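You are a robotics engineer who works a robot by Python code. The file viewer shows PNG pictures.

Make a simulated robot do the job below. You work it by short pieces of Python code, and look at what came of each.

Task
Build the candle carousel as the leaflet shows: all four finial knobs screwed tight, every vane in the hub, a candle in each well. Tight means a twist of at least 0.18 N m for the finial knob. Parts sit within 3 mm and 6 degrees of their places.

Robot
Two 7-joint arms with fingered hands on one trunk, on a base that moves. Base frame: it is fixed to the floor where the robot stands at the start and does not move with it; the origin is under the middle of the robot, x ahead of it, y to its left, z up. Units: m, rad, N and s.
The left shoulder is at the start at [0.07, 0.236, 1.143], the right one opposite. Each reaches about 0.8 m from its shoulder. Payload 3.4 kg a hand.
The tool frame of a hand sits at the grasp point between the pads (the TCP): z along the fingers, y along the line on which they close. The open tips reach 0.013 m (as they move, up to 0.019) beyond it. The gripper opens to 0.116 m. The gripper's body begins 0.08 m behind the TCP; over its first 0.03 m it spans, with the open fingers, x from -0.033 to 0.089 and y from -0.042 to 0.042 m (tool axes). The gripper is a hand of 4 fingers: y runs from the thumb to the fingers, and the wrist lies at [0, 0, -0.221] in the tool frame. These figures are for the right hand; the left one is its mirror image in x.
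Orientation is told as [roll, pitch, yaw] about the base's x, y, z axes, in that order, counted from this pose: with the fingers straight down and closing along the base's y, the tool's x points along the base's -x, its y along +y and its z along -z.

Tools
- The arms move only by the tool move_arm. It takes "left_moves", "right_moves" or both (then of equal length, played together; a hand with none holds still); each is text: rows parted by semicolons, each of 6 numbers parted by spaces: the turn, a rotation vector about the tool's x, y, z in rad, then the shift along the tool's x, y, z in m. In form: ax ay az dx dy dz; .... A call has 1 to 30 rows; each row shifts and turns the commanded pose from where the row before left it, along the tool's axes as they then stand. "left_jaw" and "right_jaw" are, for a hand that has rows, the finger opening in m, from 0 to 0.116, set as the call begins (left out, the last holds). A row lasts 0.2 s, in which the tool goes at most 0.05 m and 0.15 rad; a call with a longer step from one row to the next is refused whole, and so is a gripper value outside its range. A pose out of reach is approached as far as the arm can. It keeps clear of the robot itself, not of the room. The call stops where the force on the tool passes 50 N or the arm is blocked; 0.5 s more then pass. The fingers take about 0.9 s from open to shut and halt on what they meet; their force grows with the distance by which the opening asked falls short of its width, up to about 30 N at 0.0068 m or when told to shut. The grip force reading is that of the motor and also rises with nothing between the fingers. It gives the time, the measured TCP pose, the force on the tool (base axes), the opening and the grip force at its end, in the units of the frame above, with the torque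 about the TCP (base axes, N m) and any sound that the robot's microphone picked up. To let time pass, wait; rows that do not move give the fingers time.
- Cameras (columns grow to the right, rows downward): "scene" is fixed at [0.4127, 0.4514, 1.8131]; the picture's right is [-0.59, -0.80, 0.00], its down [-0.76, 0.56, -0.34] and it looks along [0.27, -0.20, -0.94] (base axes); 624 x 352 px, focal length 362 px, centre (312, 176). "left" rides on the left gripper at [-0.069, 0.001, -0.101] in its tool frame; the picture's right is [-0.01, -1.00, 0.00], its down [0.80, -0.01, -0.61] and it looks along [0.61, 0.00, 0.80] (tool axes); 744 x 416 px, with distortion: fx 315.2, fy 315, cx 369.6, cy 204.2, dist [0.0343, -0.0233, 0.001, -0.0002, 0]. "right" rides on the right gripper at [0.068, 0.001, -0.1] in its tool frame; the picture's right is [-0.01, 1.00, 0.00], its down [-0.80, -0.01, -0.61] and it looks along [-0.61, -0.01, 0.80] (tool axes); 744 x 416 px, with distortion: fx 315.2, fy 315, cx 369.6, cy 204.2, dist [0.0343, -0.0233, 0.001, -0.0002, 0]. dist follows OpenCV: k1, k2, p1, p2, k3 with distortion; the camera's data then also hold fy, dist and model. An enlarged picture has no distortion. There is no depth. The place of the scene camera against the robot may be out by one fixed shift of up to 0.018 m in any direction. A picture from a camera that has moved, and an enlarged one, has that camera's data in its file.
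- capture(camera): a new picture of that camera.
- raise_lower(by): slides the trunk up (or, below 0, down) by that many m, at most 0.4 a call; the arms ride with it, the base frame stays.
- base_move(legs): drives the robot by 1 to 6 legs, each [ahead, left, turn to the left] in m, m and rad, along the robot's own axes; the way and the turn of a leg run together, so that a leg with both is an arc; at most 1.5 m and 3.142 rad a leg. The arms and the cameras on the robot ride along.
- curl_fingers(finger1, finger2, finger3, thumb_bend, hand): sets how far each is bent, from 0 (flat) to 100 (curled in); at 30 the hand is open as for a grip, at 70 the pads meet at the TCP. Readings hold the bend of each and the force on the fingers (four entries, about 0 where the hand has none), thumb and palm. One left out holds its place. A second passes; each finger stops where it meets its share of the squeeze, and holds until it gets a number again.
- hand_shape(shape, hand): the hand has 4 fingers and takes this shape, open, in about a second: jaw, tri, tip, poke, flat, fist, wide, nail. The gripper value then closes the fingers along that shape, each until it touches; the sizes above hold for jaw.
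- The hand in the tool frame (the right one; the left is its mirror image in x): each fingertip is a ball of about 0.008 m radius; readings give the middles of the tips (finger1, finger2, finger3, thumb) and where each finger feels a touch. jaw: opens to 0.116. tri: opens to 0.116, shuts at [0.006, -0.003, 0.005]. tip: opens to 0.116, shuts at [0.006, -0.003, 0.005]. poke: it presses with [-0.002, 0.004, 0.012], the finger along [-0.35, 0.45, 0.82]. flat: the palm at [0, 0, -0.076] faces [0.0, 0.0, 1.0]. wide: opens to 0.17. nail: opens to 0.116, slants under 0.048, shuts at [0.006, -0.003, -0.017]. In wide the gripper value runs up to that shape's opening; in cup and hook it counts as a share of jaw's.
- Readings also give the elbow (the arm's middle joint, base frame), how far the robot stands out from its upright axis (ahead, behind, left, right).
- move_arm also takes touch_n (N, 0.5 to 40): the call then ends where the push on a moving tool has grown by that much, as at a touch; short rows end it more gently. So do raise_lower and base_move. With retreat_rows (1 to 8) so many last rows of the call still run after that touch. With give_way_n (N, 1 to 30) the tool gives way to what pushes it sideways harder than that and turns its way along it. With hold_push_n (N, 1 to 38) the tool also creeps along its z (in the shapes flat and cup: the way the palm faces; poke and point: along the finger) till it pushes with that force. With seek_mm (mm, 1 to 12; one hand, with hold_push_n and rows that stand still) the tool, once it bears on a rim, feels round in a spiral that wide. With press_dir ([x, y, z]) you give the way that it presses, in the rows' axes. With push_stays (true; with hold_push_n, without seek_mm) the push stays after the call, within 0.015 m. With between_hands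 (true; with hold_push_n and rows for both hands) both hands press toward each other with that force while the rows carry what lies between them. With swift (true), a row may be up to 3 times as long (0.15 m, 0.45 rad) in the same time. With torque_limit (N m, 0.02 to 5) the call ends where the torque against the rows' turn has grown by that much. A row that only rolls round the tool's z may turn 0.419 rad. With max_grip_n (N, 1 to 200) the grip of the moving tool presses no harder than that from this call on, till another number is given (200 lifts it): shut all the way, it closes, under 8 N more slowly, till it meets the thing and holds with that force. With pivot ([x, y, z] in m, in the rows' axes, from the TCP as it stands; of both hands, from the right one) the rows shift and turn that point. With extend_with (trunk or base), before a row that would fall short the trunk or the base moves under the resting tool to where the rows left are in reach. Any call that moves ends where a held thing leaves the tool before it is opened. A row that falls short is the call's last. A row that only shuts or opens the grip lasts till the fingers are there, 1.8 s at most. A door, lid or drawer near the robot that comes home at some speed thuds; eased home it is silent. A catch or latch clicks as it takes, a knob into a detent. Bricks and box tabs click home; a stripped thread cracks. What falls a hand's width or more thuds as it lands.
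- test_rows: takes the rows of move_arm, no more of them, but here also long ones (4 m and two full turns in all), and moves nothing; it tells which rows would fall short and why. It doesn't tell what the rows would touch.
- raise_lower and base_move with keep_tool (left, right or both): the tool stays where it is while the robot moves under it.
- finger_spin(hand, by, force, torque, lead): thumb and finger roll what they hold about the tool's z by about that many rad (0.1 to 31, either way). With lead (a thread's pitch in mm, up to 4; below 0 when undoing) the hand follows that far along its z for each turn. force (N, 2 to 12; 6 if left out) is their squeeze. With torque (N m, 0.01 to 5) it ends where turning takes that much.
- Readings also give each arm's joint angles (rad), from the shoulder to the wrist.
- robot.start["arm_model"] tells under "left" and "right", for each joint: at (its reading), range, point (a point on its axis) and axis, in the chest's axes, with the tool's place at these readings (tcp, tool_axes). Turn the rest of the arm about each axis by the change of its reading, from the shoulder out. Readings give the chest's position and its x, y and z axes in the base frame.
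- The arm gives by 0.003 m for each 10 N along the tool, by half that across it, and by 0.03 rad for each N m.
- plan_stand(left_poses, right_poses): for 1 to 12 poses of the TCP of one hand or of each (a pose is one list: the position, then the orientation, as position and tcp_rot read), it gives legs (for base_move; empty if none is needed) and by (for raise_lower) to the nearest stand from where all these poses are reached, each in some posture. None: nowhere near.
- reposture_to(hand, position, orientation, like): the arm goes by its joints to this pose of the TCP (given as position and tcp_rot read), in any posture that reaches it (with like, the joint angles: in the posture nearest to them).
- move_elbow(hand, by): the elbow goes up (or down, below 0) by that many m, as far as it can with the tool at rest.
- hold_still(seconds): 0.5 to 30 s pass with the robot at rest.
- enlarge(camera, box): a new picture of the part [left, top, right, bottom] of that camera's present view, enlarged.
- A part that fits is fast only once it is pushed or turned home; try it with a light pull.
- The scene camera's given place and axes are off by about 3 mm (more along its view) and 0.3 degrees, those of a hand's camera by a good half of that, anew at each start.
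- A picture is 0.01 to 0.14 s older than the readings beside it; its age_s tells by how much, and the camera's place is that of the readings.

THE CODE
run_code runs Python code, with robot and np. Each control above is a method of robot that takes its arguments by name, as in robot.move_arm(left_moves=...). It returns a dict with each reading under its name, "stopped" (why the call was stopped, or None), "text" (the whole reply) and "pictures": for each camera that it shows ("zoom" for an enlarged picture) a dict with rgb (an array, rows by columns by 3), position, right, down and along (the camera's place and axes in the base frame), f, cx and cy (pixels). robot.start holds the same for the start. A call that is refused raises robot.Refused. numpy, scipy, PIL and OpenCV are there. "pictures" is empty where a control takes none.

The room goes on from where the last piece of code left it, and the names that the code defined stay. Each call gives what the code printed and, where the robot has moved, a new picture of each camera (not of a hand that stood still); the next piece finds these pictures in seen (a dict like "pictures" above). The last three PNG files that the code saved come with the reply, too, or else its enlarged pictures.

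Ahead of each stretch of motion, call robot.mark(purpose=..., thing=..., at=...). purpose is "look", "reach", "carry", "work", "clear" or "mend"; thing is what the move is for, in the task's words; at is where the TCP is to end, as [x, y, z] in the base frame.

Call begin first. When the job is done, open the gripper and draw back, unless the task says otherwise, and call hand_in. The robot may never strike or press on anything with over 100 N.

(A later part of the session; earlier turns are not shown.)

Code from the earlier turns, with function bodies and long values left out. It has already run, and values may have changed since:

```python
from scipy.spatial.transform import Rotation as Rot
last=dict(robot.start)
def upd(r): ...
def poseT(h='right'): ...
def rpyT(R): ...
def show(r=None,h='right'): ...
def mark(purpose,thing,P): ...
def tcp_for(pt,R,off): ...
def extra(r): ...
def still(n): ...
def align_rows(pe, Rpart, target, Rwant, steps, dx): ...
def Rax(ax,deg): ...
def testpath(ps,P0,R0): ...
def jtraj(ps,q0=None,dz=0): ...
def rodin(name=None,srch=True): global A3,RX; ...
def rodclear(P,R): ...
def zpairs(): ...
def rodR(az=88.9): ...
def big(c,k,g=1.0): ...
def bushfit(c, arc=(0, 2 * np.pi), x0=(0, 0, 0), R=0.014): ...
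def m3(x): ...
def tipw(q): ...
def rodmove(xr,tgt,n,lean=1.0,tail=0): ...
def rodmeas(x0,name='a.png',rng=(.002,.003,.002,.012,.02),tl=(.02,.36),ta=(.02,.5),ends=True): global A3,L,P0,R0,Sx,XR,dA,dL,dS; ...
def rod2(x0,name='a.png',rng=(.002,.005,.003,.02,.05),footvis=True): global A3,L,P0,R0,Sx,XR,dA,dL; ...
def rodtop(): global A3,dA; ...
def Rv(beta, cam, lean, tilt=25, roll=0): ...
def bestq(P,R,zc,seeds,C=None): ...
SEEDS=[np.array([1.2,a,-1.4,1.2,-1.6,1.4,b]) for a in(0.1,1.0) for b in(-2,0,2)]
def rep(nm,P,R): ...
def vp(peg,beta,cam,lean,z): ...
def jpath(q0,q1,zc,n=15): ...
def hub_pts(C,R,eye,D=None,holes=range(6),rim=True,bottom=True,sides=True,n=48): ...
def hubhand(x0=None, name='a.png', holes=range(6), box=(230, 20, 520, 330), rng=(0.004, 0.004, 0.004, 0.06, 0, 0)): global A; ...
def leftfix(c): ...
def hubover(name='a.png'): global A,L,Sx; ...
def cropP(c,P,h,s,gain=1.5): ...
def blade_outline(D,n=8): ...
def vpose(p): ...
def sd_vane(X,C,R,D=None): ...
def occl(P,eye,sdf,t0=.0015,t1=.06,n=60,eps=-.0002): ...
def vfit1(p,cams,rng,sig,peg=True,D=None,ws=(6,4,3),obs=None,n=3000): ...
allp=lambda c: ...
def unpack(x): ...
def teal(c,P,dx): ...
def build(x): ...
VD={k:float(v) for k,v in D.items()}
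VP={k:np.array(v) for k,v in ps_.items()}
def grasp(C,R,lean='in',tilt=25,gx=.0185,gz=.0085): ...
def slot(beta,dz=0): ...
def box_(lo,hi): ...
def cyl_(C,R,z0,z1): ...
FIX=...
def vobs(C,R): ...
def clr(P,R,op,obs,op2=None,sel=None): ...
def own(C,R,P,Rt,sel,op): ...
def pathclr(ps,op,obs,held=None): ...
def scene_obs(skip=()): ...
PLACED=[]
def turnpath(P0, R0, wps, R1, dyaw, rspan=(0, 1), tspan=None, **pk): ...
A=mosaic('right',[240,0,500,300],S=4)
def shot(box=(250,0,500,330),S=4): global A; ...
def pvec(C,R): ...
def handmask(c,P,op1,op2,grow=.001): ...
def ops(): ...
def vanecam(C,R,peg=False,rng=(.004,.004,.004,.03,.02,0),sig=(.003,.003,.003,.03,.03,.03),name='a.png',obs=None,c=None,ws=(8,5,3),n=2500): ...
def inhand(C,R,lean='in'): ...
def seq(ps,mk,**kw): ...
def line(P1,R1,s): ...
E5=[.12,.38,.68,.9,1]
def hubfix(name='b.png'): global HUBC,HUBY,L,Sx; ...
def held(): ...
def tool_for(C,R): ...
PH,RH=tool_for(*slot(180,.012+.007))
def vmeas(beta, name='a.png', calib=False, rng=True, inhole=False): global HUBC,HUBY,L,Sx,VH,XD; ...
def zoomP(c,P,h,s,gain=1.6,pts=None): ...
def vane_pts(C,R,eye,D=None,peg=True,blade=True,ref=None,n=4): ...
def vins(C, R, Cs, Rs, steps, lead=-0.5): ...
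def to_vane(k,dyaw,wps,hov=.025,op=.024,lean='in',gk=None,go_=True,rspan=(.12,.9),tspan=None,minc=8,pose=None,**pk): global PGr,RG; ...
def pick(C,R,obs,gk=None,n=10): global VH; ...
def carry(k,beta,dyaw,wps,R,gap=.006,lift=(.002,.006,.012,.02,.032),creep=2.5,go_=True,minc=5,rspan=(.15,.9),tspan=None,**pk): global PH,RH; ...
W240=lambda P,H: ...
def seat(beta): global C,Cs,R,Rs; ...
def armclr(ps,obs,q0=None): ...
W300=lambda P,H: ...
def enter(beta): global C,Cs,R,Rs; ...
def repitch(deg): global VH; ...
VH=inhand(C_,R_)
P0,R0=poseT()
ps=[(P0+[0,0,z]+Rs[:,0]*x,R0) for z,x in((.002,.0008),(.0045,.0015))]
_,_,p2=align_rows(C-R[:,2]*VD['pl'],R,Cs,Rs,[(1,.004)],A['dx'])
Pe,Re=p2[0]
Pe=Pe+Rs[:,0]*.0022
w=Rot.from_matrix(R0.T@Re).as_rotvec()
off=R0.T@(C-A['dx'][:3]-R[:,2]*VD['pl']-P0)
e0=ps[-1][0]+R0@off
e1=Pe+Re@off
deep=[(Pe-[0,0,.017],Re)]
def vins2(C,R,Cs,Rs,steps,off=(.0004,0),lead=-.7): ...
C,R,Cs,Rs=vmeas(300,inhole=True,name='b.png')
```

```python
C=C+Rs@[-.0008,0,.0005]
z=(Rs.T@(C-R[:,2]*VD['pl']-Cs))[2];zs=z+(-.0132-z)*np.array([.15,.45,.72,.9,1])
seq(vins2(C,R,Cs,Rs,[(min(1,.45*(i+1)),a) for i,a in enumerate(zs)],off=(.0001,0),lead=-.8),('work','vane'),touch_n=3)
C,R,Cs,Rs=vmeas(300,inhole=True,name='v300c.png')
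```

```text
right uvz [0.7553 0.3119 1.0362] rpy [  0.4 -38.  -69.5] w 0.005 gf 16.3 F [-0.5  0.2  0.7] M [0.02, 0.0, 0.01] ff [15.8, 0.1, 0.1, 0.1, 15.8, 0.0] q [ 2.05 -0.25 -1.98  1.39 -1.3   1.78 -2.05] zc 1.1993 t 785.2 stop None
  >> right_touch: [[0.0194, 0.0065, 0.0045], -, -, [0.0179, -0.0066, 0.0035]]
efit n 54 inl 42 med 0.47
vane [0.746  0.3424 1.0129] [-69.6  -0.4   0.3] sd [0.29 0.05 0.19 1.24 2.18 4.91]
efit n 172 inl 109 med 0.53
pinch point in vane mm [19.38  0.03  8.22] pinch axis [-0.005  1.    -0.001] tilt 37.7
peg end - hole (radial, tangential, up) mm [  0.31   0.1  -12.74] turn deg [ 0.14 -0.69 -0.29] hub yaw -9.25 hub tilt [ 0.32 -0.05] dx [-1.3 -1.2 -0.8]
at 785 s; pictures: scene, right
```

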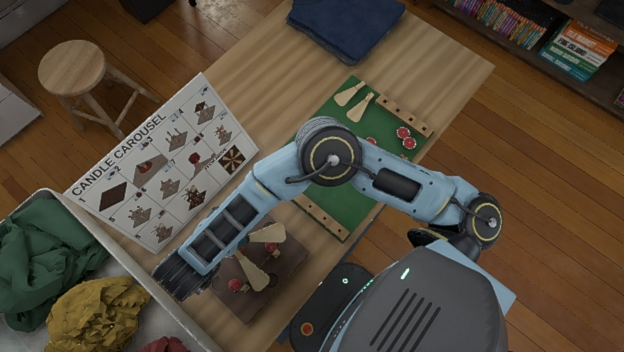

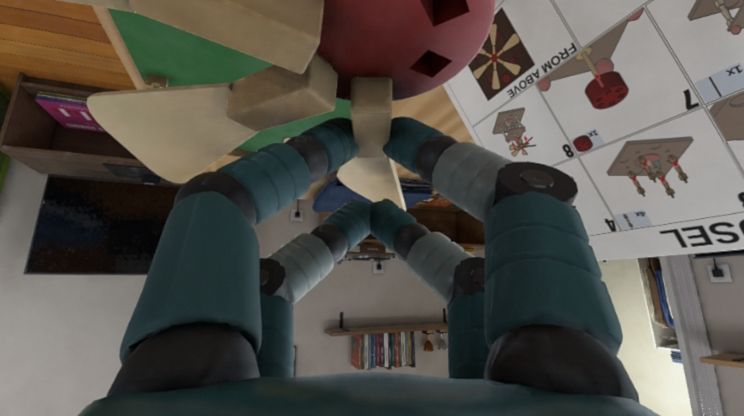

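View /workdir/runs/start0/v300c.png

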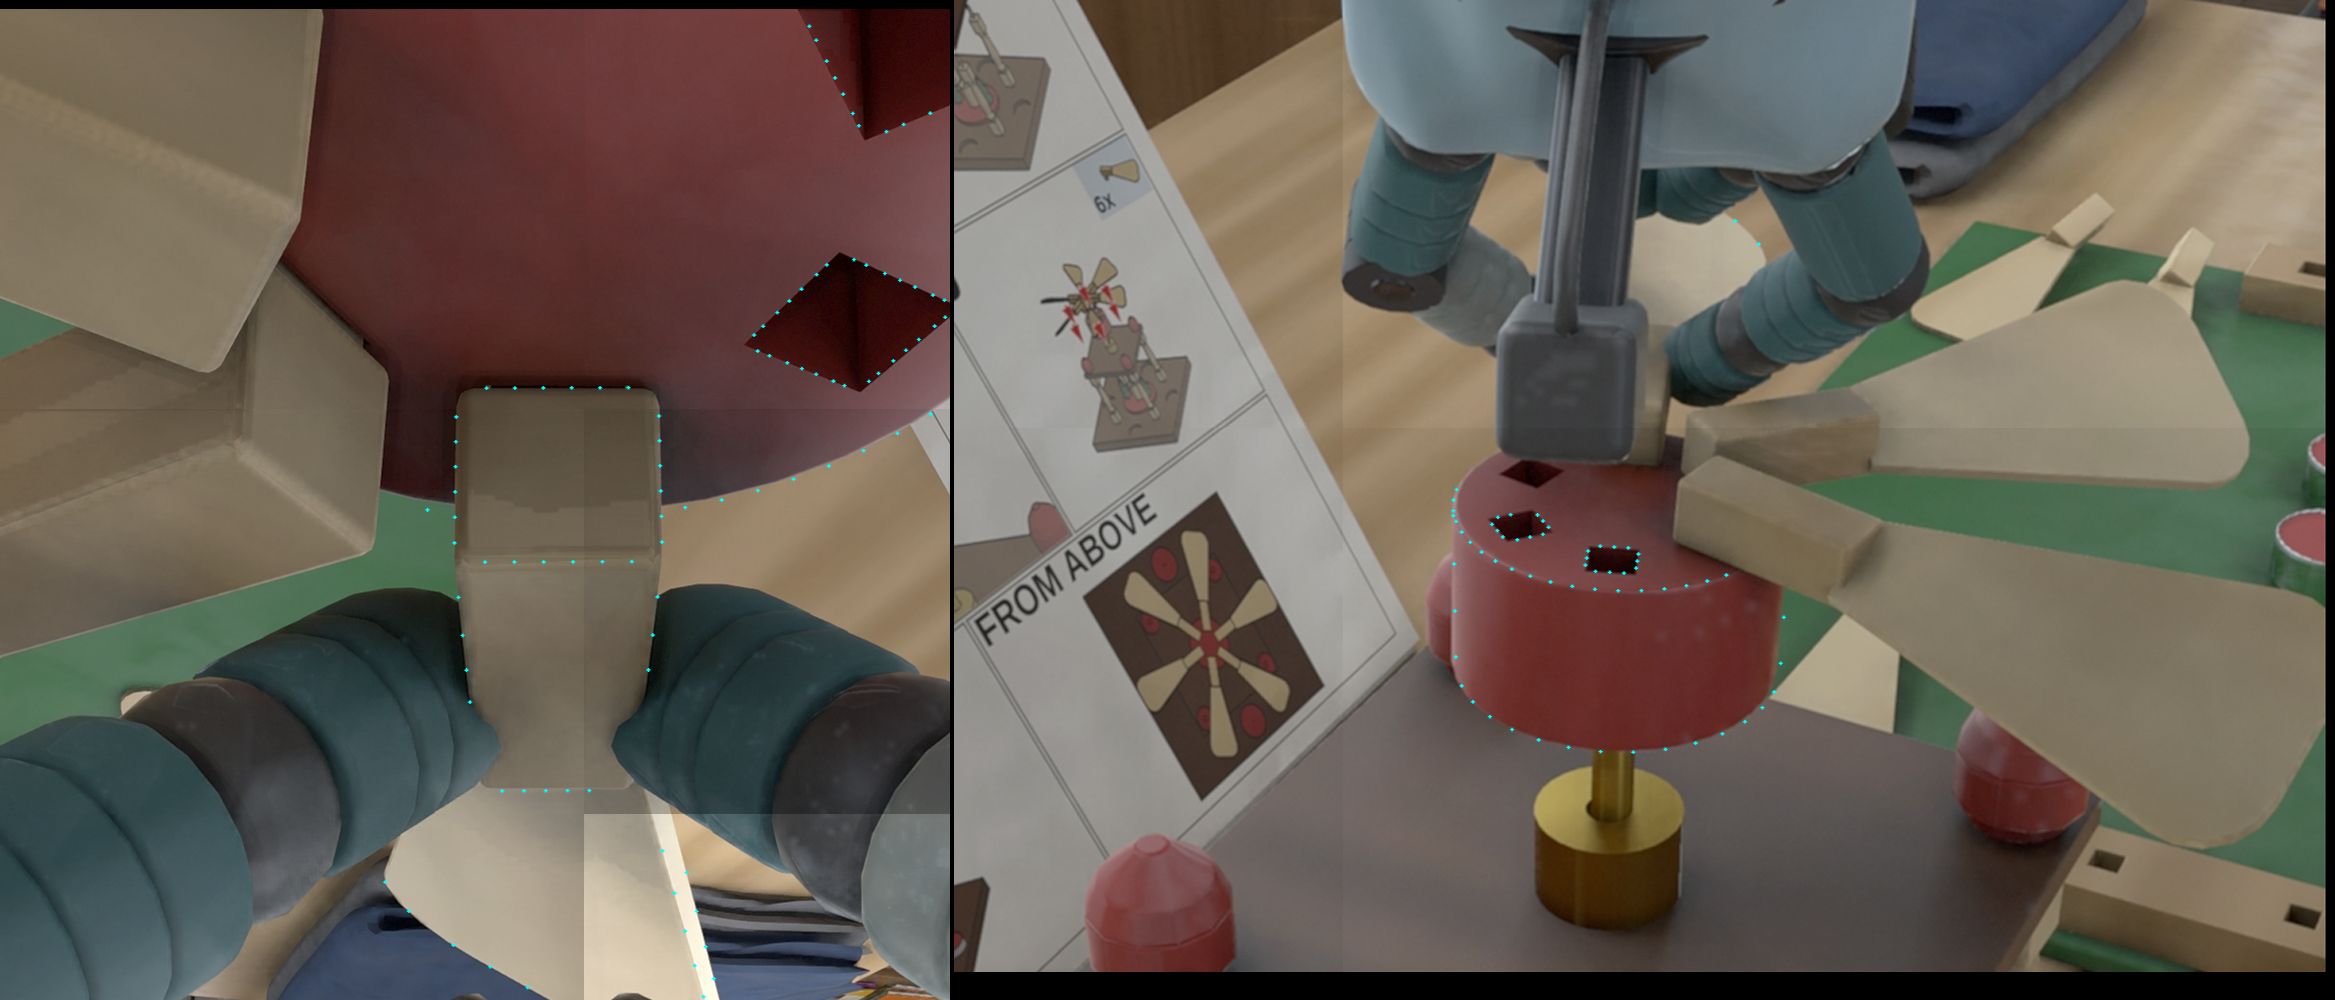

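```python
PLACED.append(300)
def grasp2(C,R,tilt,skew,gx,gz,lean='in',gy=0):
    t=np.radians(tilt if lean=='in' else -tilt);z=np.array([np.sin(t),0,-np.cos(t)]);x=np.array([-np.cos(t),0,-np.sin(t)]);Rt=R@Rax([1,0,0],skew)@np.stack([x,np.cross(z,x),z],1)
    return tcp_for(C+R@[gx,gy,gz],Rt,[.019 if lean=='in' else -.019,.0011,.0045]),Rt
for k,skip in(('l4',['l4']),('l5',['l4','l5']),('l6',['l4','l5','l6'])):
    C_,R_=vpose(VP[k]);o=scene_obs(skip);print(k)
    for tilt in(24,28):
        for skew in(0,6,12):
            P,Rt=grasp2(C_,R_,tilt,skew,.0185,.009-skew*.00011);a=clr(P,Rt,.020,o);b=clr(P,Rt,.007,o,0,1)
            print('  ',tilt,skew,'own',own(C_,R_,P,Rt,1,0),list(a.items())[:2],list(b.items())[:2])
for beta in(0,60,120):
    for tilt,gx in((24,.0165),(24,.0185),(28,.0185)):
        for skew in(0,12):
            C_,R_=slot(beta);P,Rt=grasp2(C_,R_,tilt,skew,gx,.009-skew*.00011);o=dict(FIX);o.update({'v%d'%j:vobs(*slot(j)) for j in range(0,360,60) if j!=beta});b=bestq(P+[0,0,.02],Rt,1.2,SEEDS)
            print(beta,tilt,gx,skew,list(clr(P,Rt,.019,o).items())[:2],None if b is None else (round(b[0],2),b[1].round(2)))
```

```text
l4
   24 0 own 1.0 [('mat', -0.7), ('vrack', 44.4)] [('mat', 2.7), ('vrack', 44.1)]
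   24 6 own 1.8 [('mat', 0.3), ('vrack', 43.7)] [('mat', 3.0), ('vrack', 43.8)]
   24 12 own 2.5 [('mat', 1.4), ('vrack', 43.1)] [('mat', 3.5), ('vrack', 43.6)]
   28 0 own 3.3 [('mat', -0.8), ('vrack', 46.0)] [('mat', 2.6), ('vrack', 45.4)]
   28 6 own 4.0 [('mat', 0.1), ('vrack', 45.2)] [('mat', 2.9), ('vrack', 45.1)]
   28 12 own 4.7 [('mat', 1.3), ('vrack', 44.5)] [('mat', 3.4), ('vrack', 44.7)]
l5
   24 0 own 1.0 [('crack', -3.2), ('mat', 0.0)] [('crack', -1.4), ('mat', 3.4)]
   24 6 own 1.8 [('crack', -1.8), ('mat', 1.0)] [('crack', -0.1), ('mat', 3.7)]
   24 12 own 2.5 [('crack', -0.6), ('mat', 2.1)] [('crack', 1.1), ('mat', 4.2)]
   28 0 own 3.3 [('crack', -4.2), ('mat', -0.1)] [('crack', -2.2), ('mat', 3.2)]
   28 6 own 4.0 [('crack', -2.7), ('mat', 0.8)] [('crack', -0.9), ('mat', 3.6)]
   28 12 own 4.7 [('crack', -1.3), ('mat', 2.0)] [('crack', 0.6), ('mat', 4.0)]
l6
   24 0 own 1.0 [('mat', -0.3), ('crack', 11.7)] [('mat', 3.1), ('crack', 14.9)]
   24 6 own 1.8 [('mat', 0.7), ('crack', 17.3)] [('mat', 3.4), ('crack', 20.2)]
   24 12 own 2.5 [('mat', 1.8), ('crack', 23.1)] [('mat', 3.9), ('crack', 25.6)]
   28 0 own 3.3 [('mat', -0.4), ('crack', 11.1)] [('mat', 3.0), ('crack', 14.3)]
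   28 6 own 4.0 [('mat', 0.5), ('crack', 16.6)] [('mat', 3.3), ('crack', 19.4)]
   28 12 own 4.7 [('mat', 1.7), ('crack', 22.2)] [('mat', 3.8), ('crack', 24.7)]
0 24 0.0165 0 [('v300', 2.7), ('v60', 3.5)] (np.float64(0.04), array([ 1.99,  0.09, -1.79,  1.69, -1.59,  1.42, -2.96]))
0 24 0.0165 12 [('v300', -2.4), ('hub', 2.9)] (np.float64(0.16), array([ 2.06,  0.23, -1.86,  1.87, -1.62,  1.17, -2.84]))
0 24 0.0185 0 [('v300', 4.1), ('v60', 5.0)] (np.float64(0.03), array([ 2.  ,  0.09, -1.8 ,  1.69, -1.58,  1.41, -2.97]))
0 24 0.0185 12 [('v300', -1.2), ('hub', 4.6)] (np.float64(0.16), array([ 2.06,  0.23, -1.86,  1.86, -1.62,  1.16, -2.84]))
0 28 0.0185 0 [('v300', 3.4), ('v60', 4.3)] (np.float64(0.1), array([ 2.1 ,  0.05, -1.87,  1.73, -1.57,  1.34, -2.9 ]))
0 28 0.0185 12 [('v300', -2.2), ('hub', 4.5)] (np.float64(0.24), array([ 2.1 ,  0.21, -1.89,  1.9 , -1.69,  1.16, -2.76]))
60 24 0.0165 0 [('v0', 2.7), ('v120', 3.5)] (np.float64(0.64), array([ 1.78,  0.24, -1.6 ,  1.76, -1.62,  1.21,  2.25]))
60 24 0.0165 12 [('v0', -2.4), ('hub', 2.2)] (np.float64(0.71), array([ 1.71,  0.31, -1.57,  1.71, -1.47,  1.13,  2.14]))
60 24 0.0185 0 [('v0', 4.1), ('v120', 5.0)] (np.float64(0.63), array([ 1.78,  0.23, -1.61,  1.75, -1.62,  1.21,  2.25]))
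60 24 0.0185 12 [('v0', -1.2), ('hub', 3.8)] (np.float64(0.71), array([ 1.71,  0.31, -1.57,  1.7 , -1.47,  1.13,  2.13]))
60 28 0.0185 0 [('v0', 3.4), ('v120', 4.3)] (np.float64(0.68), array([ 1.73,  0.28, -1.57,  1.82, -1.73,  1.2 ,  2.29]))
60 28 0.0185 12 [('v0', -2.2), ('hub', 3.8)] (np.float64(0.73), array([ 1.66,  0.35, -1.53,  1.78, -1.57,  1.1 ,  2.18]))
120 24 0.0165 0 [('v60', 2.7), ('v180', 3.5)] (np.float64(0.63), array([ 1.73,  0.23, -1.57,  1.62, -1.19,  1.24,  1.  ]))
120 24 0.0165 12 [('v60', -2.4), ('hub', 2.8)] (np.float64(0.52), array([ 1.74,  0.12, -1.62,  1.38, -0.98,  1.37,  0.9 ]))
120 24 0.0185 0 [('v60', 4.1), ('v180', 5.0)] (np.float64(0.62), array([ 1.73,  0.22, -1.57,  1.62, -1.19,  1.24,  1.  ]))
120 24 0.0185 12 [('v60', -1.2), ('hub', 4.5)] (np.float64(0.52), array([ 1.74,  0.11, -1.62,  1.38, -0.98,  1.37,  0.9 ]))
120 28 0.0185 0 [('v60', 3.4), ('v180', 4.3)] (np.float64(0.67), array([ 1.71,  0.27, -1.57,  1.64, -1.16,  1.18,  0.97]))
120 28 0.0185 12 [('v60', -2.2), ('hub', 4.5)] (np.float64(0.56), array([ 1.71,  0.16, -1.61,  1.41, -0.96,  1.33,  0.88]))
at 785 s; pictures: none, as the robot has not moved
```

```python
G4=dict(tilt=27,skew=6,gx=.0185,gz=.0085,gy=-.0007)
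C_,R_=vpose(VP['l4']);Pg,Rg=grasp2(C_,R_,**G4);Ph=Pg+R_@Rax([1,0,0],6)[:,2]*.025;print(Pg,Ph,rpyT(Rg))
W4=lambda P:[P+[0,0,.05],[.76,.16,1.05],Ph+[-.02,0,.08]]
pre,ps=to_vane('l4',-200,W4,hov=0,op=.019,pose=(Ph,Rg),go_=False,wmax=.25,rspan=(.1,.9));print(armclr(ps+[(Pg,Rg)],scene_obs()));print(jtraj(ps)[::3].round(2))
```

```text
[0.7889 0.0525 0.8162] [0.7779 0.055  0.8385] [-26.141  -15.3652 107.1289]
22 [('v300', 19.5), ('v300', 28.7), ('v300', 29.9), ('v300', 25.2), ('v300', 21.7), ('v300', 20.4), ('v300', 29.5), ('v300', 37.4), ('v300', 43.7), ('v300', 52.3), ('v300', 63.1), ('v300', 80.3), ('v300', 97.1), ('v300', 111.3), ('l4', 113.5), ('l4', 94.8), ('l4', 76.4), ('l4', 61.2), ('l4', 45.4), ('l4', 29.0), ('l4', 19.6), ('l4', 16.5)]
every row is in reach
((160, 'l4'), 0.0)
[[ 2.09 -0.24 -1.94  1.36 -1.28  1.82 -2.1   0.  ]
 [ 2.11 -0.12 -1.95  1.44 -1.23  1.85 -2.05  0.  ]
 [ 2.02  0.06 -2.04  1.3  -0.99  1.91 -1.72  0.  ]
 [ 1.98  0.41 -2.11  1.37 -0.79  1.75 -1.32  0.  ]
 [ 2.    0.83 -2.23  1.62 -0.76  1.36 -0.92  0.  ]
 [ 2.11  1.21 -2.46  1.95 -1.03  0.86 -0.37  0.  ]
 [ 2.04  1.28 -2.57  2.12 -1.78  0.52  0.6   0.  ]
 [ 1.92  1.18 -2.56  2.03 -1.83  0.4   0.66  0.  ]]
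at 785 s; pictures: scene
```

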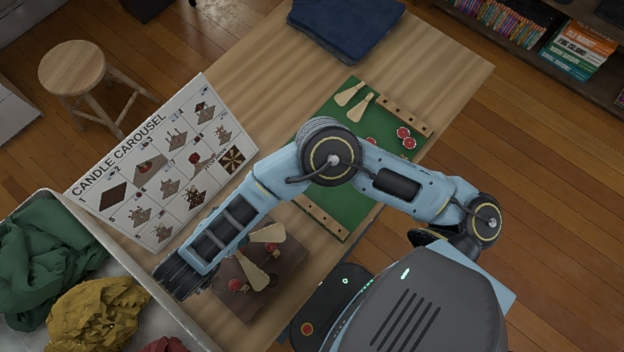

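```python
CAND={'c1':[.624,-.223],'c2':[.589,-.204],'c3':[.6796,-.1285],'c4':[.6752,-.0663]}
for k,p in CAND.items(): FIX[k]=cyl_(p,.019,.788,.812)
to_vane('l4',-200,W4,hov=0,op=.019,pose=(Ph,Rg),wmax=.25,rspan=(.1,.9))
hubfix()
shot();C,R=vanecam(*vpose(VP['l4']),peg=True,obs=FIX['mat'],rng=(.005,.005,.005,.03,.02,.02));inhand(C,R)
```

```text
22 [('v300', 19.5), ('v300', 28.7), ('v300', 29.9), ('v300', 25.2), ('v300', 21.7), ('v300', 20.4), ('v300', 29.5), ('v300', 37.4), ('v300', 43.7), ('v300', 52.3), ('v300', 63.1), ('v300', 80.3), ('v300', 97.1), ('v300', 111.3), ('l4', 113.5), ('l4', 94.8), ('l4', 76.4), ('l4', 61.2), ('l4', 45.4), ('l4', 29.0), ('l4', 19.6), ('l4', 16.5)]
every row is in reach
right uvz [0.7543 0.3133 1.0581] rpy [  0.4 -37.9 -69.4] w 0.02 gf 0.1 F [ 0.4  0.4 -0.2] M [0.01, 0.0, -0.02] ff [0.0, 0.1, 0.1, 0.0, 0.0, 0.0] q [ 2.08 -0.24 -1.94  1.38 -1.28  1.82 -2.07] zc 1.1993 t 787.4 stop None
right uvz [0.7768 0.0554 0.8366] rpy [-26.5 -15.6 106.9] w 0.02 gf 0.1 F [0.3 0.  0.3] M [0.0, 0.03, 0.02] ff [0.0, 0.1, 0.0, 0.0, 0.0, 0.1] q [ 1.58  1.31 -2.16  2.05 -1.89  0.52  0.61] zc 1.2003 t 792.9 stop None
efit n 166 inl 120 med 0.59
hub [0.7379 0.3586 1.0121] -9.51
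efit n 81 inl 67 med 0.28
vane [0.8012 0.018  0.8016] [ 95.2   9.1 -31.7] sd [0.27 0.04 0.35 1.06 2.38 3.05]
pinch point in vane mm [19.56 -1.17 33.92] pinch axis [0.005 0.995 0.102] tilt 27.4
at 793 s; pictures: scene, right, b.png, a.png
```

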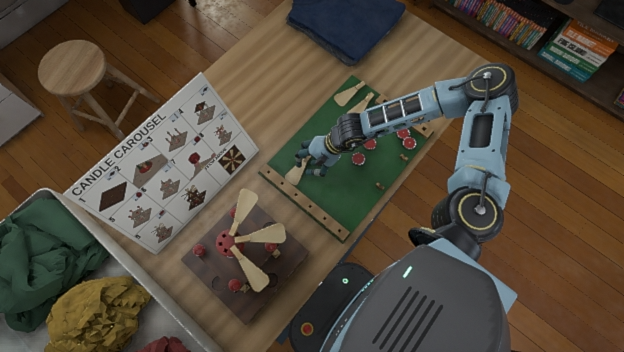

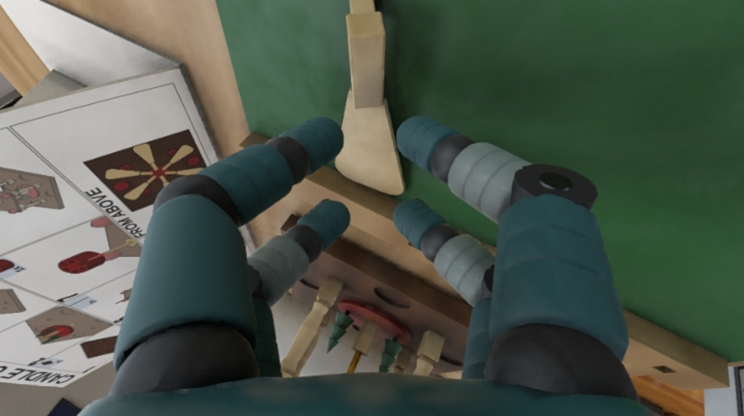

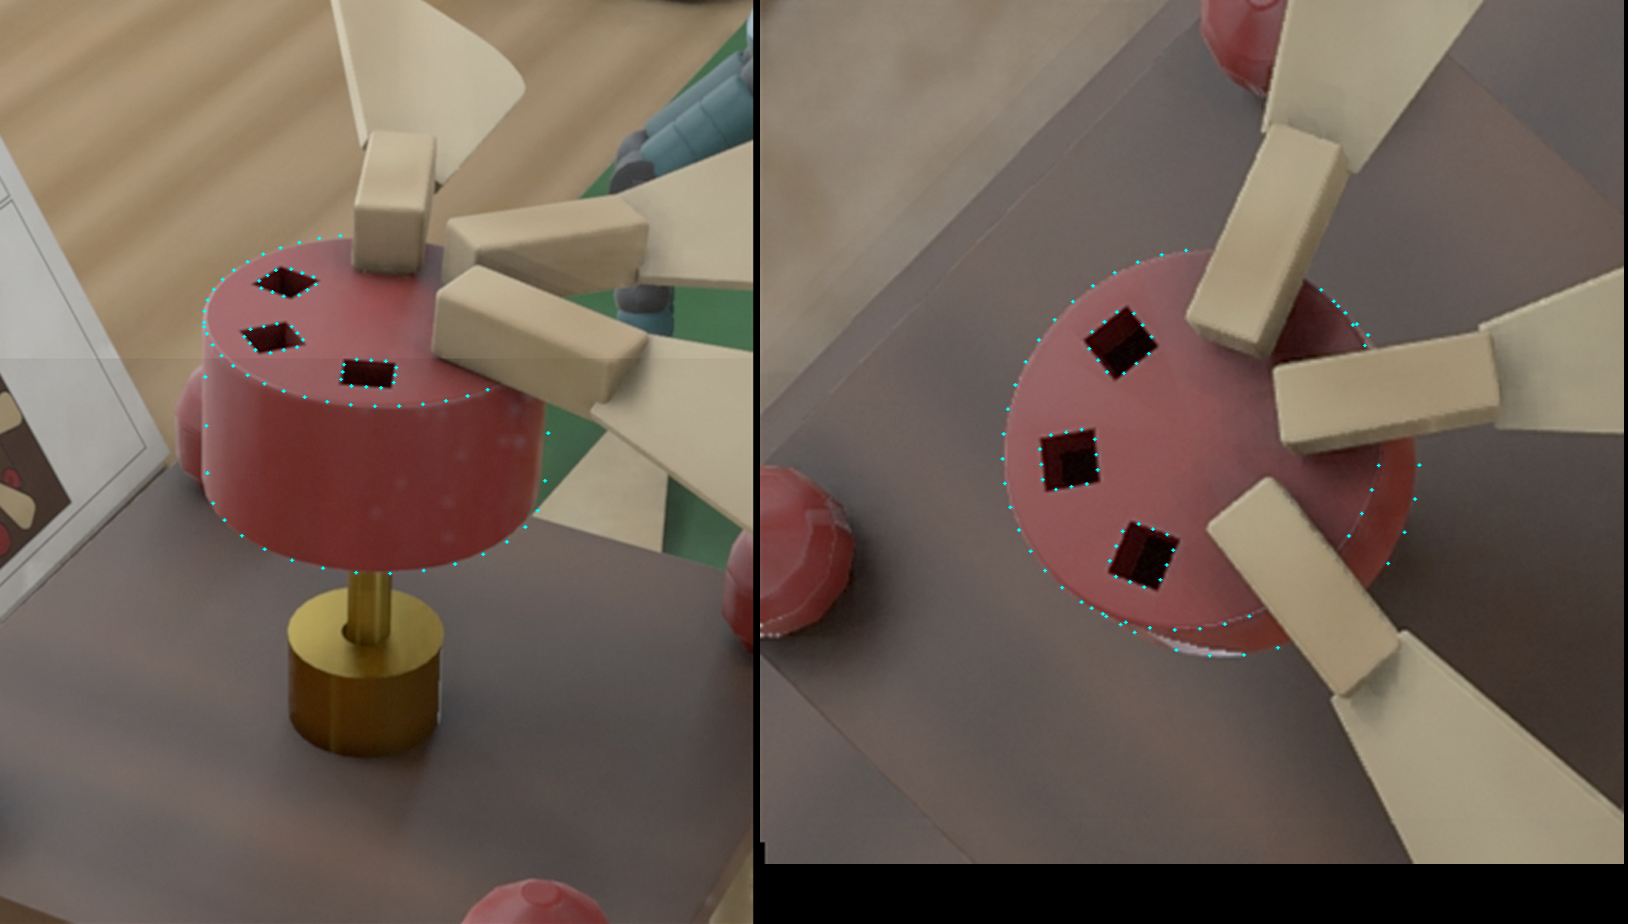

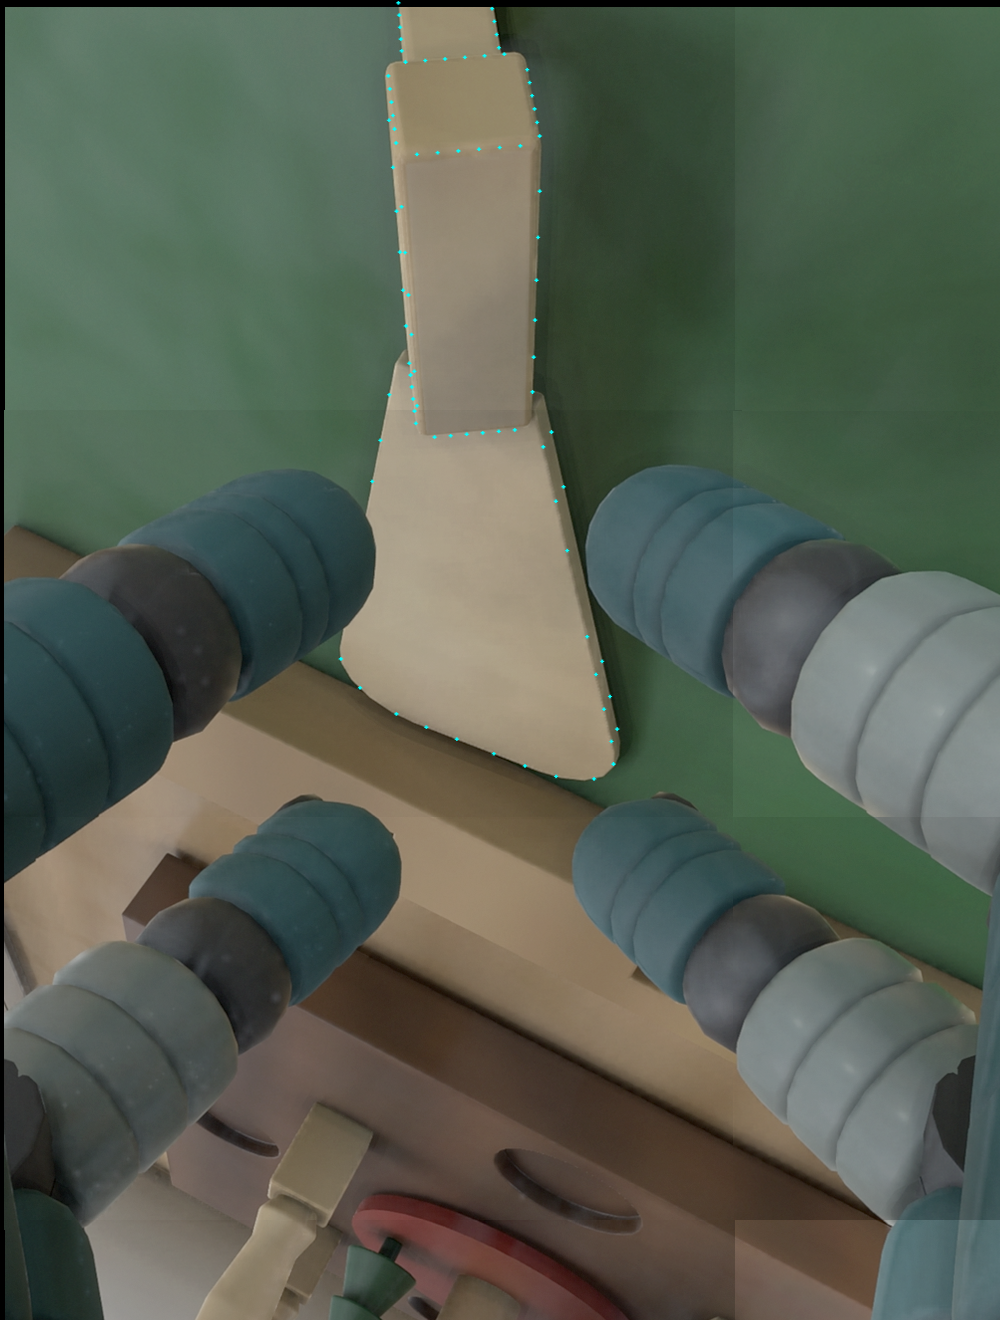

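```python
import time,inspect
print(G4,C,np.degrees(pvec(C,R)[3:]))
Pg,Rg=grasp2(C,R,**G4)
P0,R0=poseT();print(P0,Pg,np.degrees(Rot.from_matrix(R0.T@Rg).as_rotvec()))
print(clr(Pg,Rg,.020,scene_obs(['l4'])))
seq(line(Pg,Rg,E5),('reach','vane'))
shot();C,R=vanecam(C,R,peg=True,obs=FIX['mat'],rng=(.003,.003,.003,.02,.01,0));inhand(C,R)
```

```text
{'tilt': 27, 'skew': 6, 'gx': 0.0185, 'gz': 0.0085, 'gy': -0.0007} [0.8012 0.018  0.8016] [ 95.2384   9.0595 -31.7291]
[0.7762 0.0564 0.8371] [0.7896 0.0532 0.8156] [-0.24    0.3654 -0.1693]
{'mat': -0.0, 'vrack': 44.1, 'c4': 75.2, 'c3': 102.7}
right uvz [0.7902 0.0528 0.8149] rpy [-26.  -15.1 106.8] w 0.02 gf 0.1 F [-0.5  0.5  0.1] M [-0.02, 0.02, 0.01] ff [0.1, 0.1, 0.1, 0.0, 0.1, 0.1] q [ 1.53  1.23 -2.16  1.95 -1.87  0.48  0.58] zc 1.2003 t 794.2 stop None
efit n 90 inl 71 med 0.25
vane [0.801  0.0177 0.8013] [ 95.2   9.2 -31.7] sd [0.17 0.03 0.18 1.03 1.42 2.56]
pinch point in vane mm [18.41 -1.15  8.15] pinch axis [-0.002  0.994  0.107] tilt 26.9
at 794 s; pictures: scene, right, a.png
```

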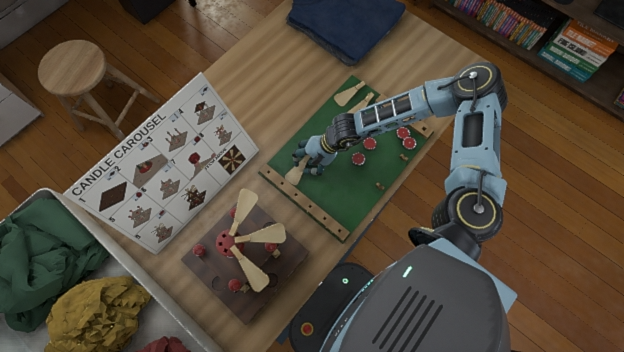

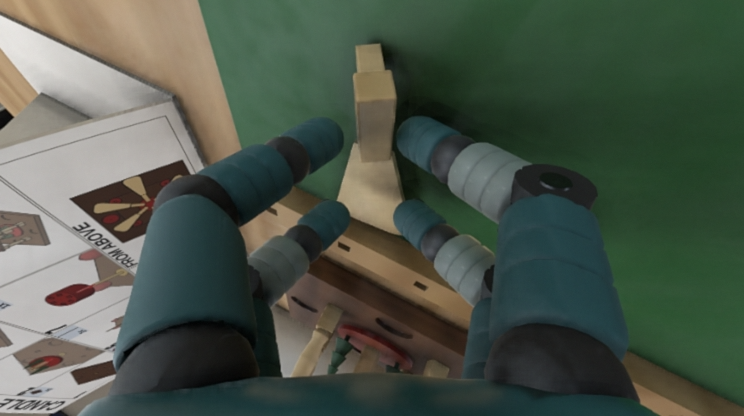

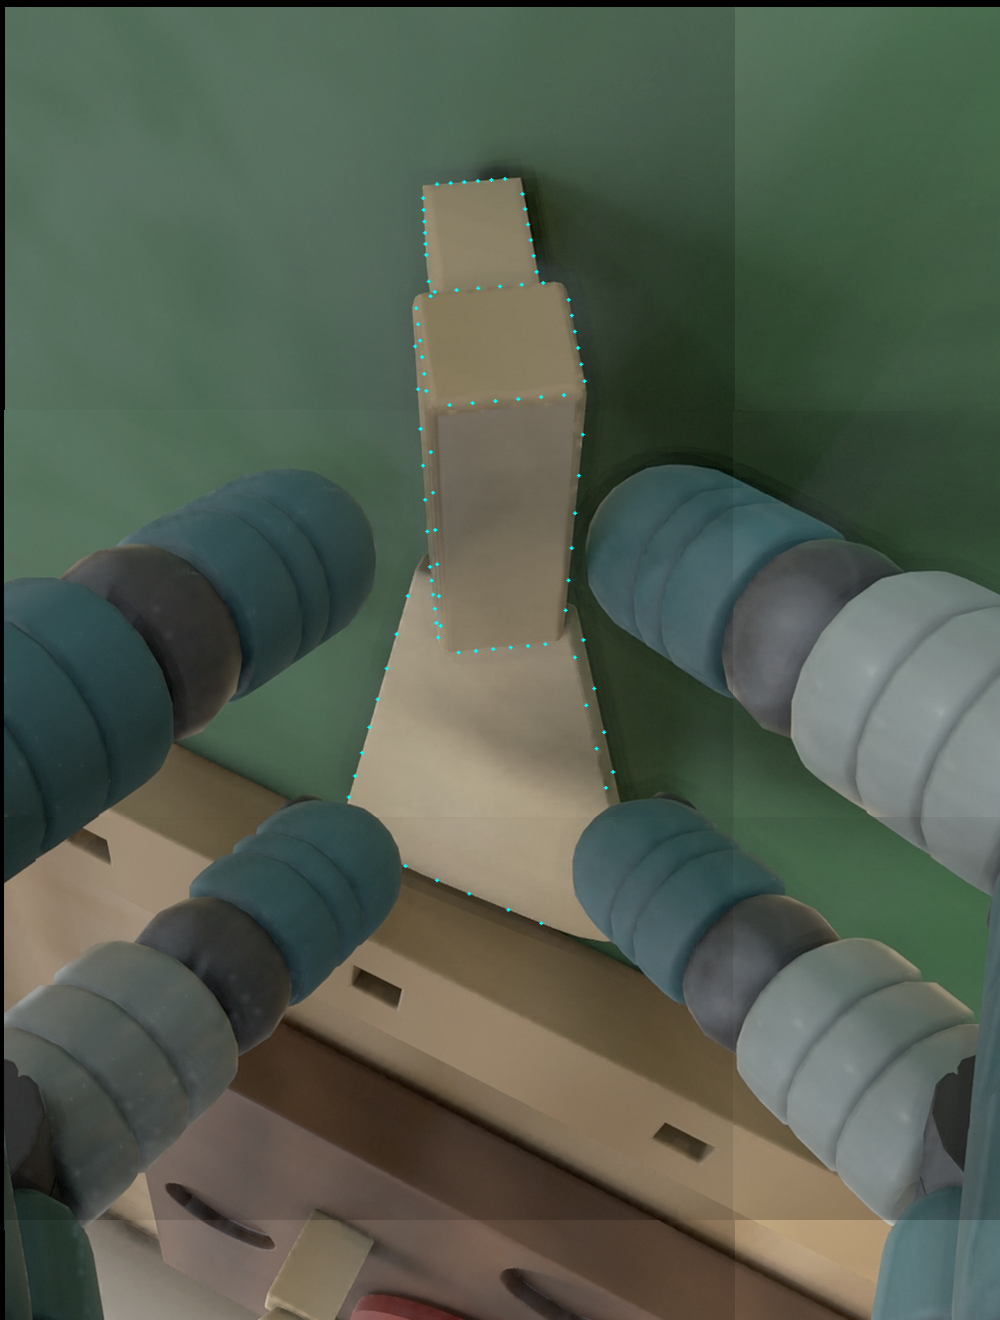

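```python
def close_vane(C,R,obs,n=10):
    global VH
    P0,R0=poseT()
    mark('reach','vane',P0);r=upd(robot.move_arm(right_moves=still(4),right_jaw=0,max_grip_n=n))
    if last['right_finger forces'][0]<.7*n: r=upd(robot.hold_still(seconds=.5))
    show();extra(r)
    shot();C,R=vanecam(C,R,peg=True,obs=obs,rng=(.002,.002,.002,.03,.03,.12));VH=inhand(C,R);return C,R
C,R=close_vane(C,R,FIX['mat'],n=12)
```

```text
right uvz [0.7904 0.0528 0.815 ] rpy [-26.  -15.  106.8] w 0.0055 gf 12.1 F [ 0.2 -0.6 -0.4] M [0.03, -0.03, 0.0] ff [11.3, 0.0, 0.0, 0.1, 11.3, 0.0] q [ 1.53  1.23 -2.16  1.95 -1.87  0.48  0.59] zc 1.2003 t 796.0 stop None
  >> right_mean force: [0.02, -0.17, 0.15]
  >> right_touch: [[0.0186, 0.0074, 0.0037], -, -, [0.0196, -0.0054, 0.0038]]
efit n 69 inl 64 med 0.37
vane [0.8014 0.0174 0.8021] [ 95.3  10.  -28.6] sd [0.16 0.03 0.16 1.06 2.51 3.54]
pinch point in vane mm [18.68 -0.44  7.97] pinch axis [0.005 0.999 0.053] tilt 27.5
at 796 s; pictures: scene, right, a.png
```

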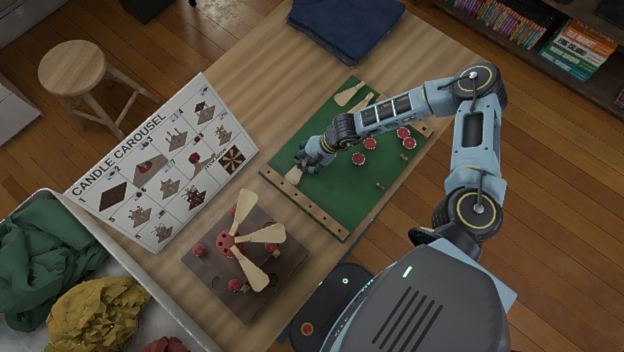

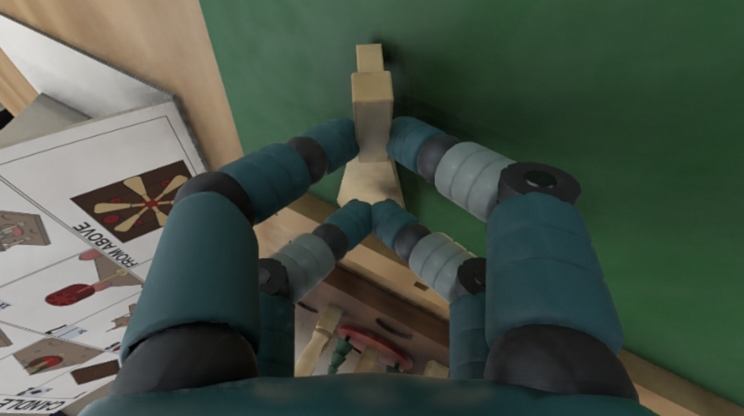

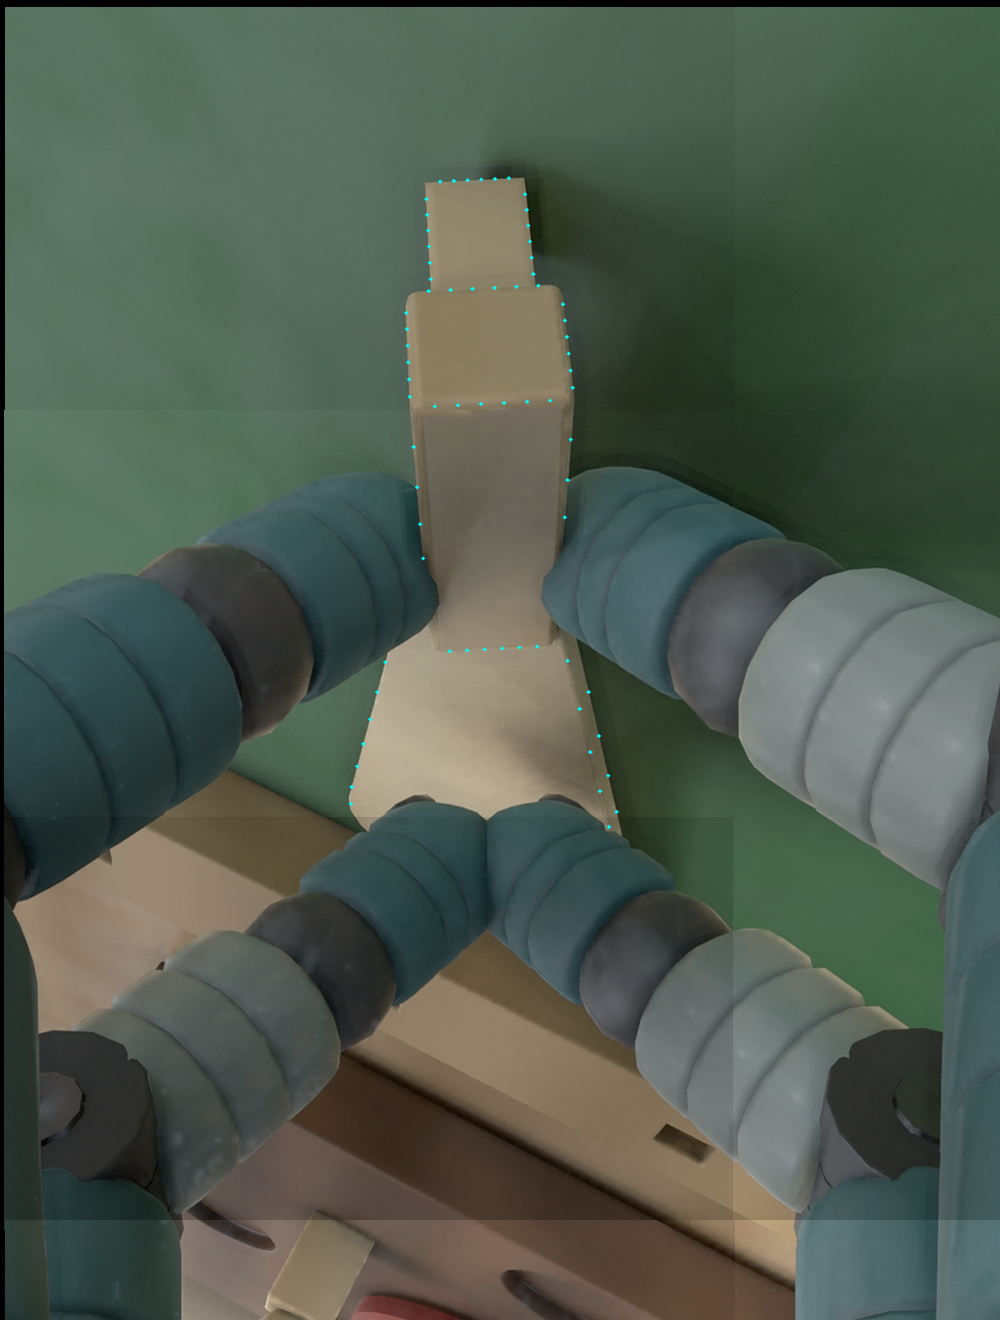

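```python
hubfix()
P0,R0=poseT();Gp=P0+R0@[.019,.0011,.0045]
y=R.T@R0[:,1];Q_=Rax(R[:,0],np.degrees(np.arcsin(y[2])));C2,R2=Gp+Q_@(C-Gp),Q_@R
VH=inhand(C2,R2)
wp=lambda P,H:[np.r_[P[0]-.01,P[1]+.02,H[2]+.025],np.r_[H[0],H[1]-.01,H[2]+.03]]
pre,ps=carry('l4',120,15,wp,np.eye(3),go_=False,rspan=(.1,.8))
print(PH,rpyT(RH) if 'rpyT' in globals() else '')
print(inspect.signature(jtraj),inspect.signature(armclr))
```

```text
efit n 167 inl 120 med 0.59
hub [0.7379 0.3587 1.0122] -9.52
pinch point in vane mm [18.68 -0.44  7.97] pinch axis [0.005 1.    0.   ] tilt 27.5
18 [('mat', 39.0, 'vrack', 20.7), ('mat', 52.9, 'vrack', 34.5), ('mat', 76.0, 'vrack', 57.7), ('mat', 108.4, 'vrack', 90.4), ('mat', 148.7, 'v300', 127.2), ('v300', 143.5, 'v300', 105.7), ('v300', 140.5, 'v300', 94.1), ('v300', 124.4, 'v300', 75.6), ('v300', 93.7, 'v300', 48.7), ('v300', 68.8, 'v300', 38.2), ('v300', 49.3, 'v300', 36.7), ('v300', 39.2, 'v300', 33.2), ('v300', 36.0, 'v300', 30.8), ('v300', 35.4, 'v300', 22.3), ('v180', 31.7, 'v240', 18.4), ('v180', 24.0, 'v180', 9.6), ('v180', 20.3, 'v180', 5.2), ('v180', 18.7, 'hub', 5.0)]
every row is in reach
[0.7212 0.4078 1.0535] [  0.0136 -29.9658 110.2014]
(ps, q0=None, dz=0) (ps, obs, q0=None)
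at 796 s; pictures: scene, b.png
```

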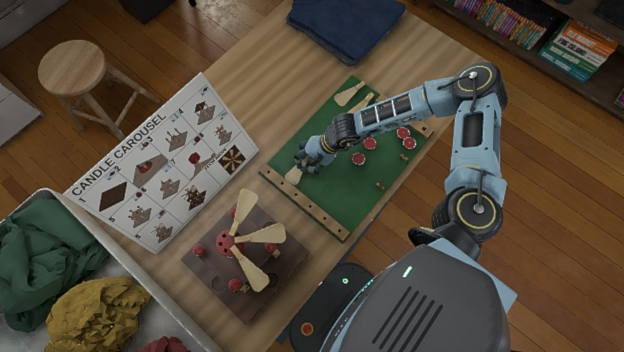

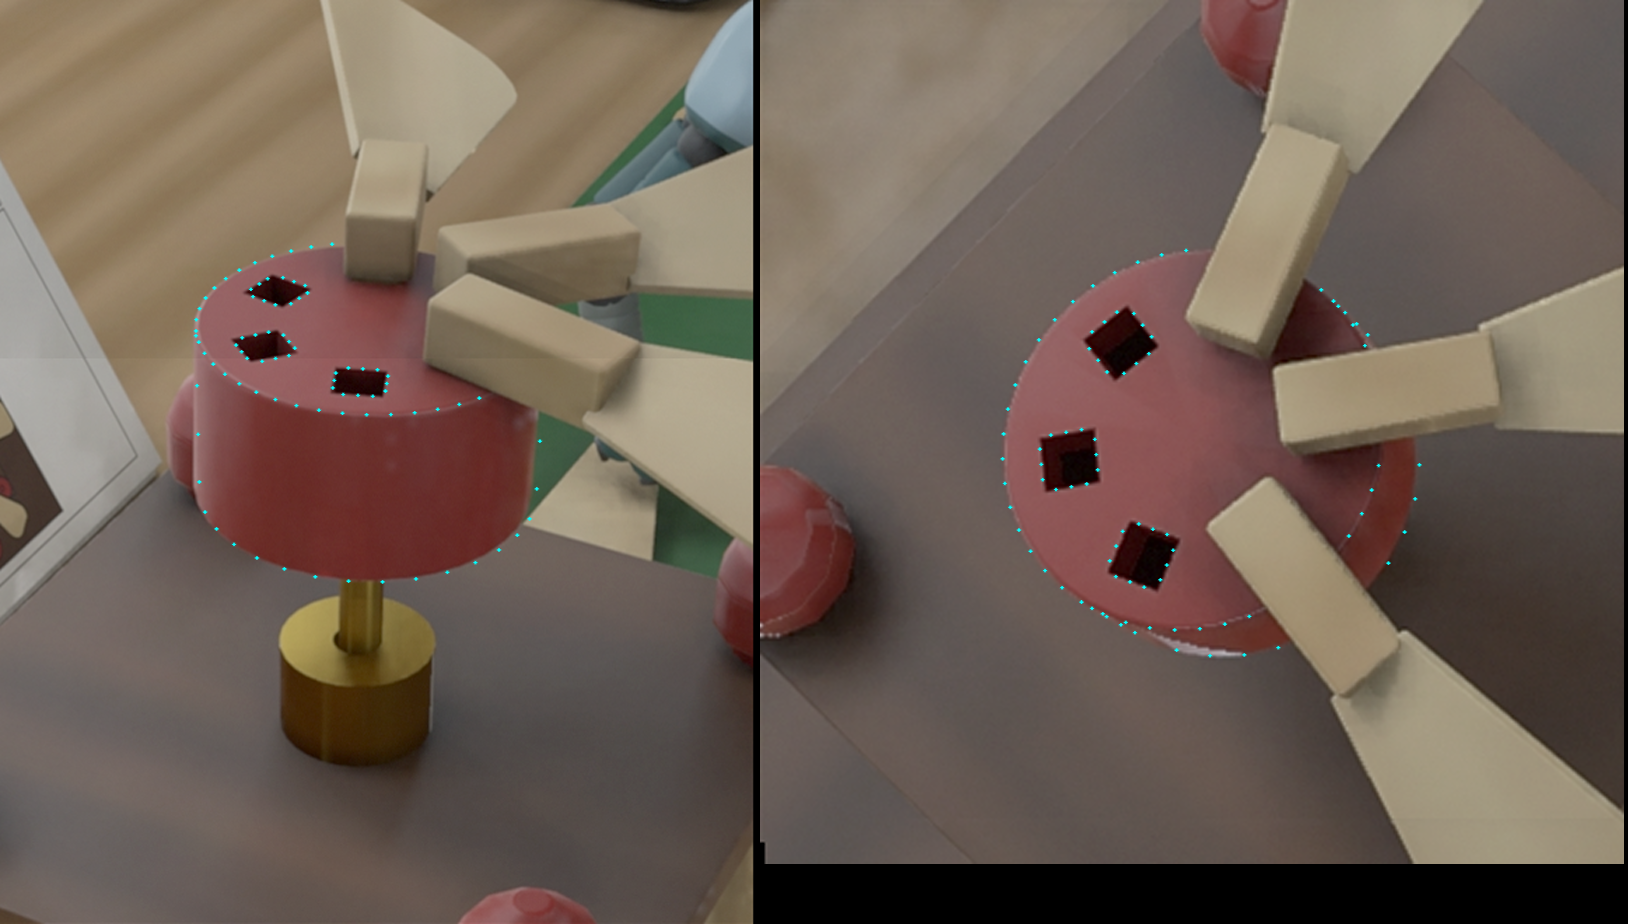

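```python
print(pathclr(pre,.008,{k:v for k,v in scene_obs(['l4']).items() if k=='vrack'},held()))
wp=lambda P,H:[np.r_[P[0]-.01,P[1]+.02,H[2]+.025],np.r_[H[0],H[1]-.002,H[2]+.035]]
carry('l4',120,15,wp,np.eye(3),rspan=(.1,.8),creep=2,minc=4)
```

```text
[('vrack', 44.7, 'vrack', 1.9), ('vrack', 46.2, 'vrack', 1.9), ('vrack', 48.3, 'vrack', 1.9), ('vrack', 50.9, 'vrack', 4.4), ('vrack', 56.6, 'vrack', 16.1)]
19 [('mat', 38.5, 'vrack', 20.2), ('mat', 51.2, 'vrack', 32.8), ('mat', 72.2, 'vrack', 53.8), ('mat', 101.6, 'vrack', 83.4), ('mat', 139.0, 'vrack', 121.3), ('v300', 145.1, 'v300', 110.6), ('v300', 141.7, 'v300', 97.7), ('v300', 132.8, 'v300', 84.1), ('v300', 107.0, 'v300', 60.0), ('v300', 79.0, 'v300', 40.7), ('v300', 61.8, 'v300', 38.2), ('v300', 43.5, 'v300', 35.0), ('v300', 39.9, 'v300', 35.3), ('v300', 38.9, 'v300', 30.5), ('v240', 39.5, 'v300', 26.4), ('v180', 34.7, 'v240', 22.1), ('v180', 27.0, 'v180', 10.2), ('v180', 21.2, 'v180', 6.0), ('v180', 18.8, 'hub', 5.2)]
every row is in reach
right uvz [0.7222 0.4064 1.0552] rpy [  0.2 -29.6 110. ] w 0.0042 gf 11.8 F [-0.  -0.6  0.4] M [0.0, -0.02, 0.0] ff [11.0, 0.0, 0.0, 0.0, 11.0, 0.0] q [ 1.87  0.28 -1.75  1.67 -0.97  1.03  0.88] zc 1.2025 t 802.0 stop None
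  >> right_touch: [[0.0178, 0.0064, 0.0045], -, -, [0.0182, -0.0063, 0.0049]]
at 802 s; pictures: scene, right
```

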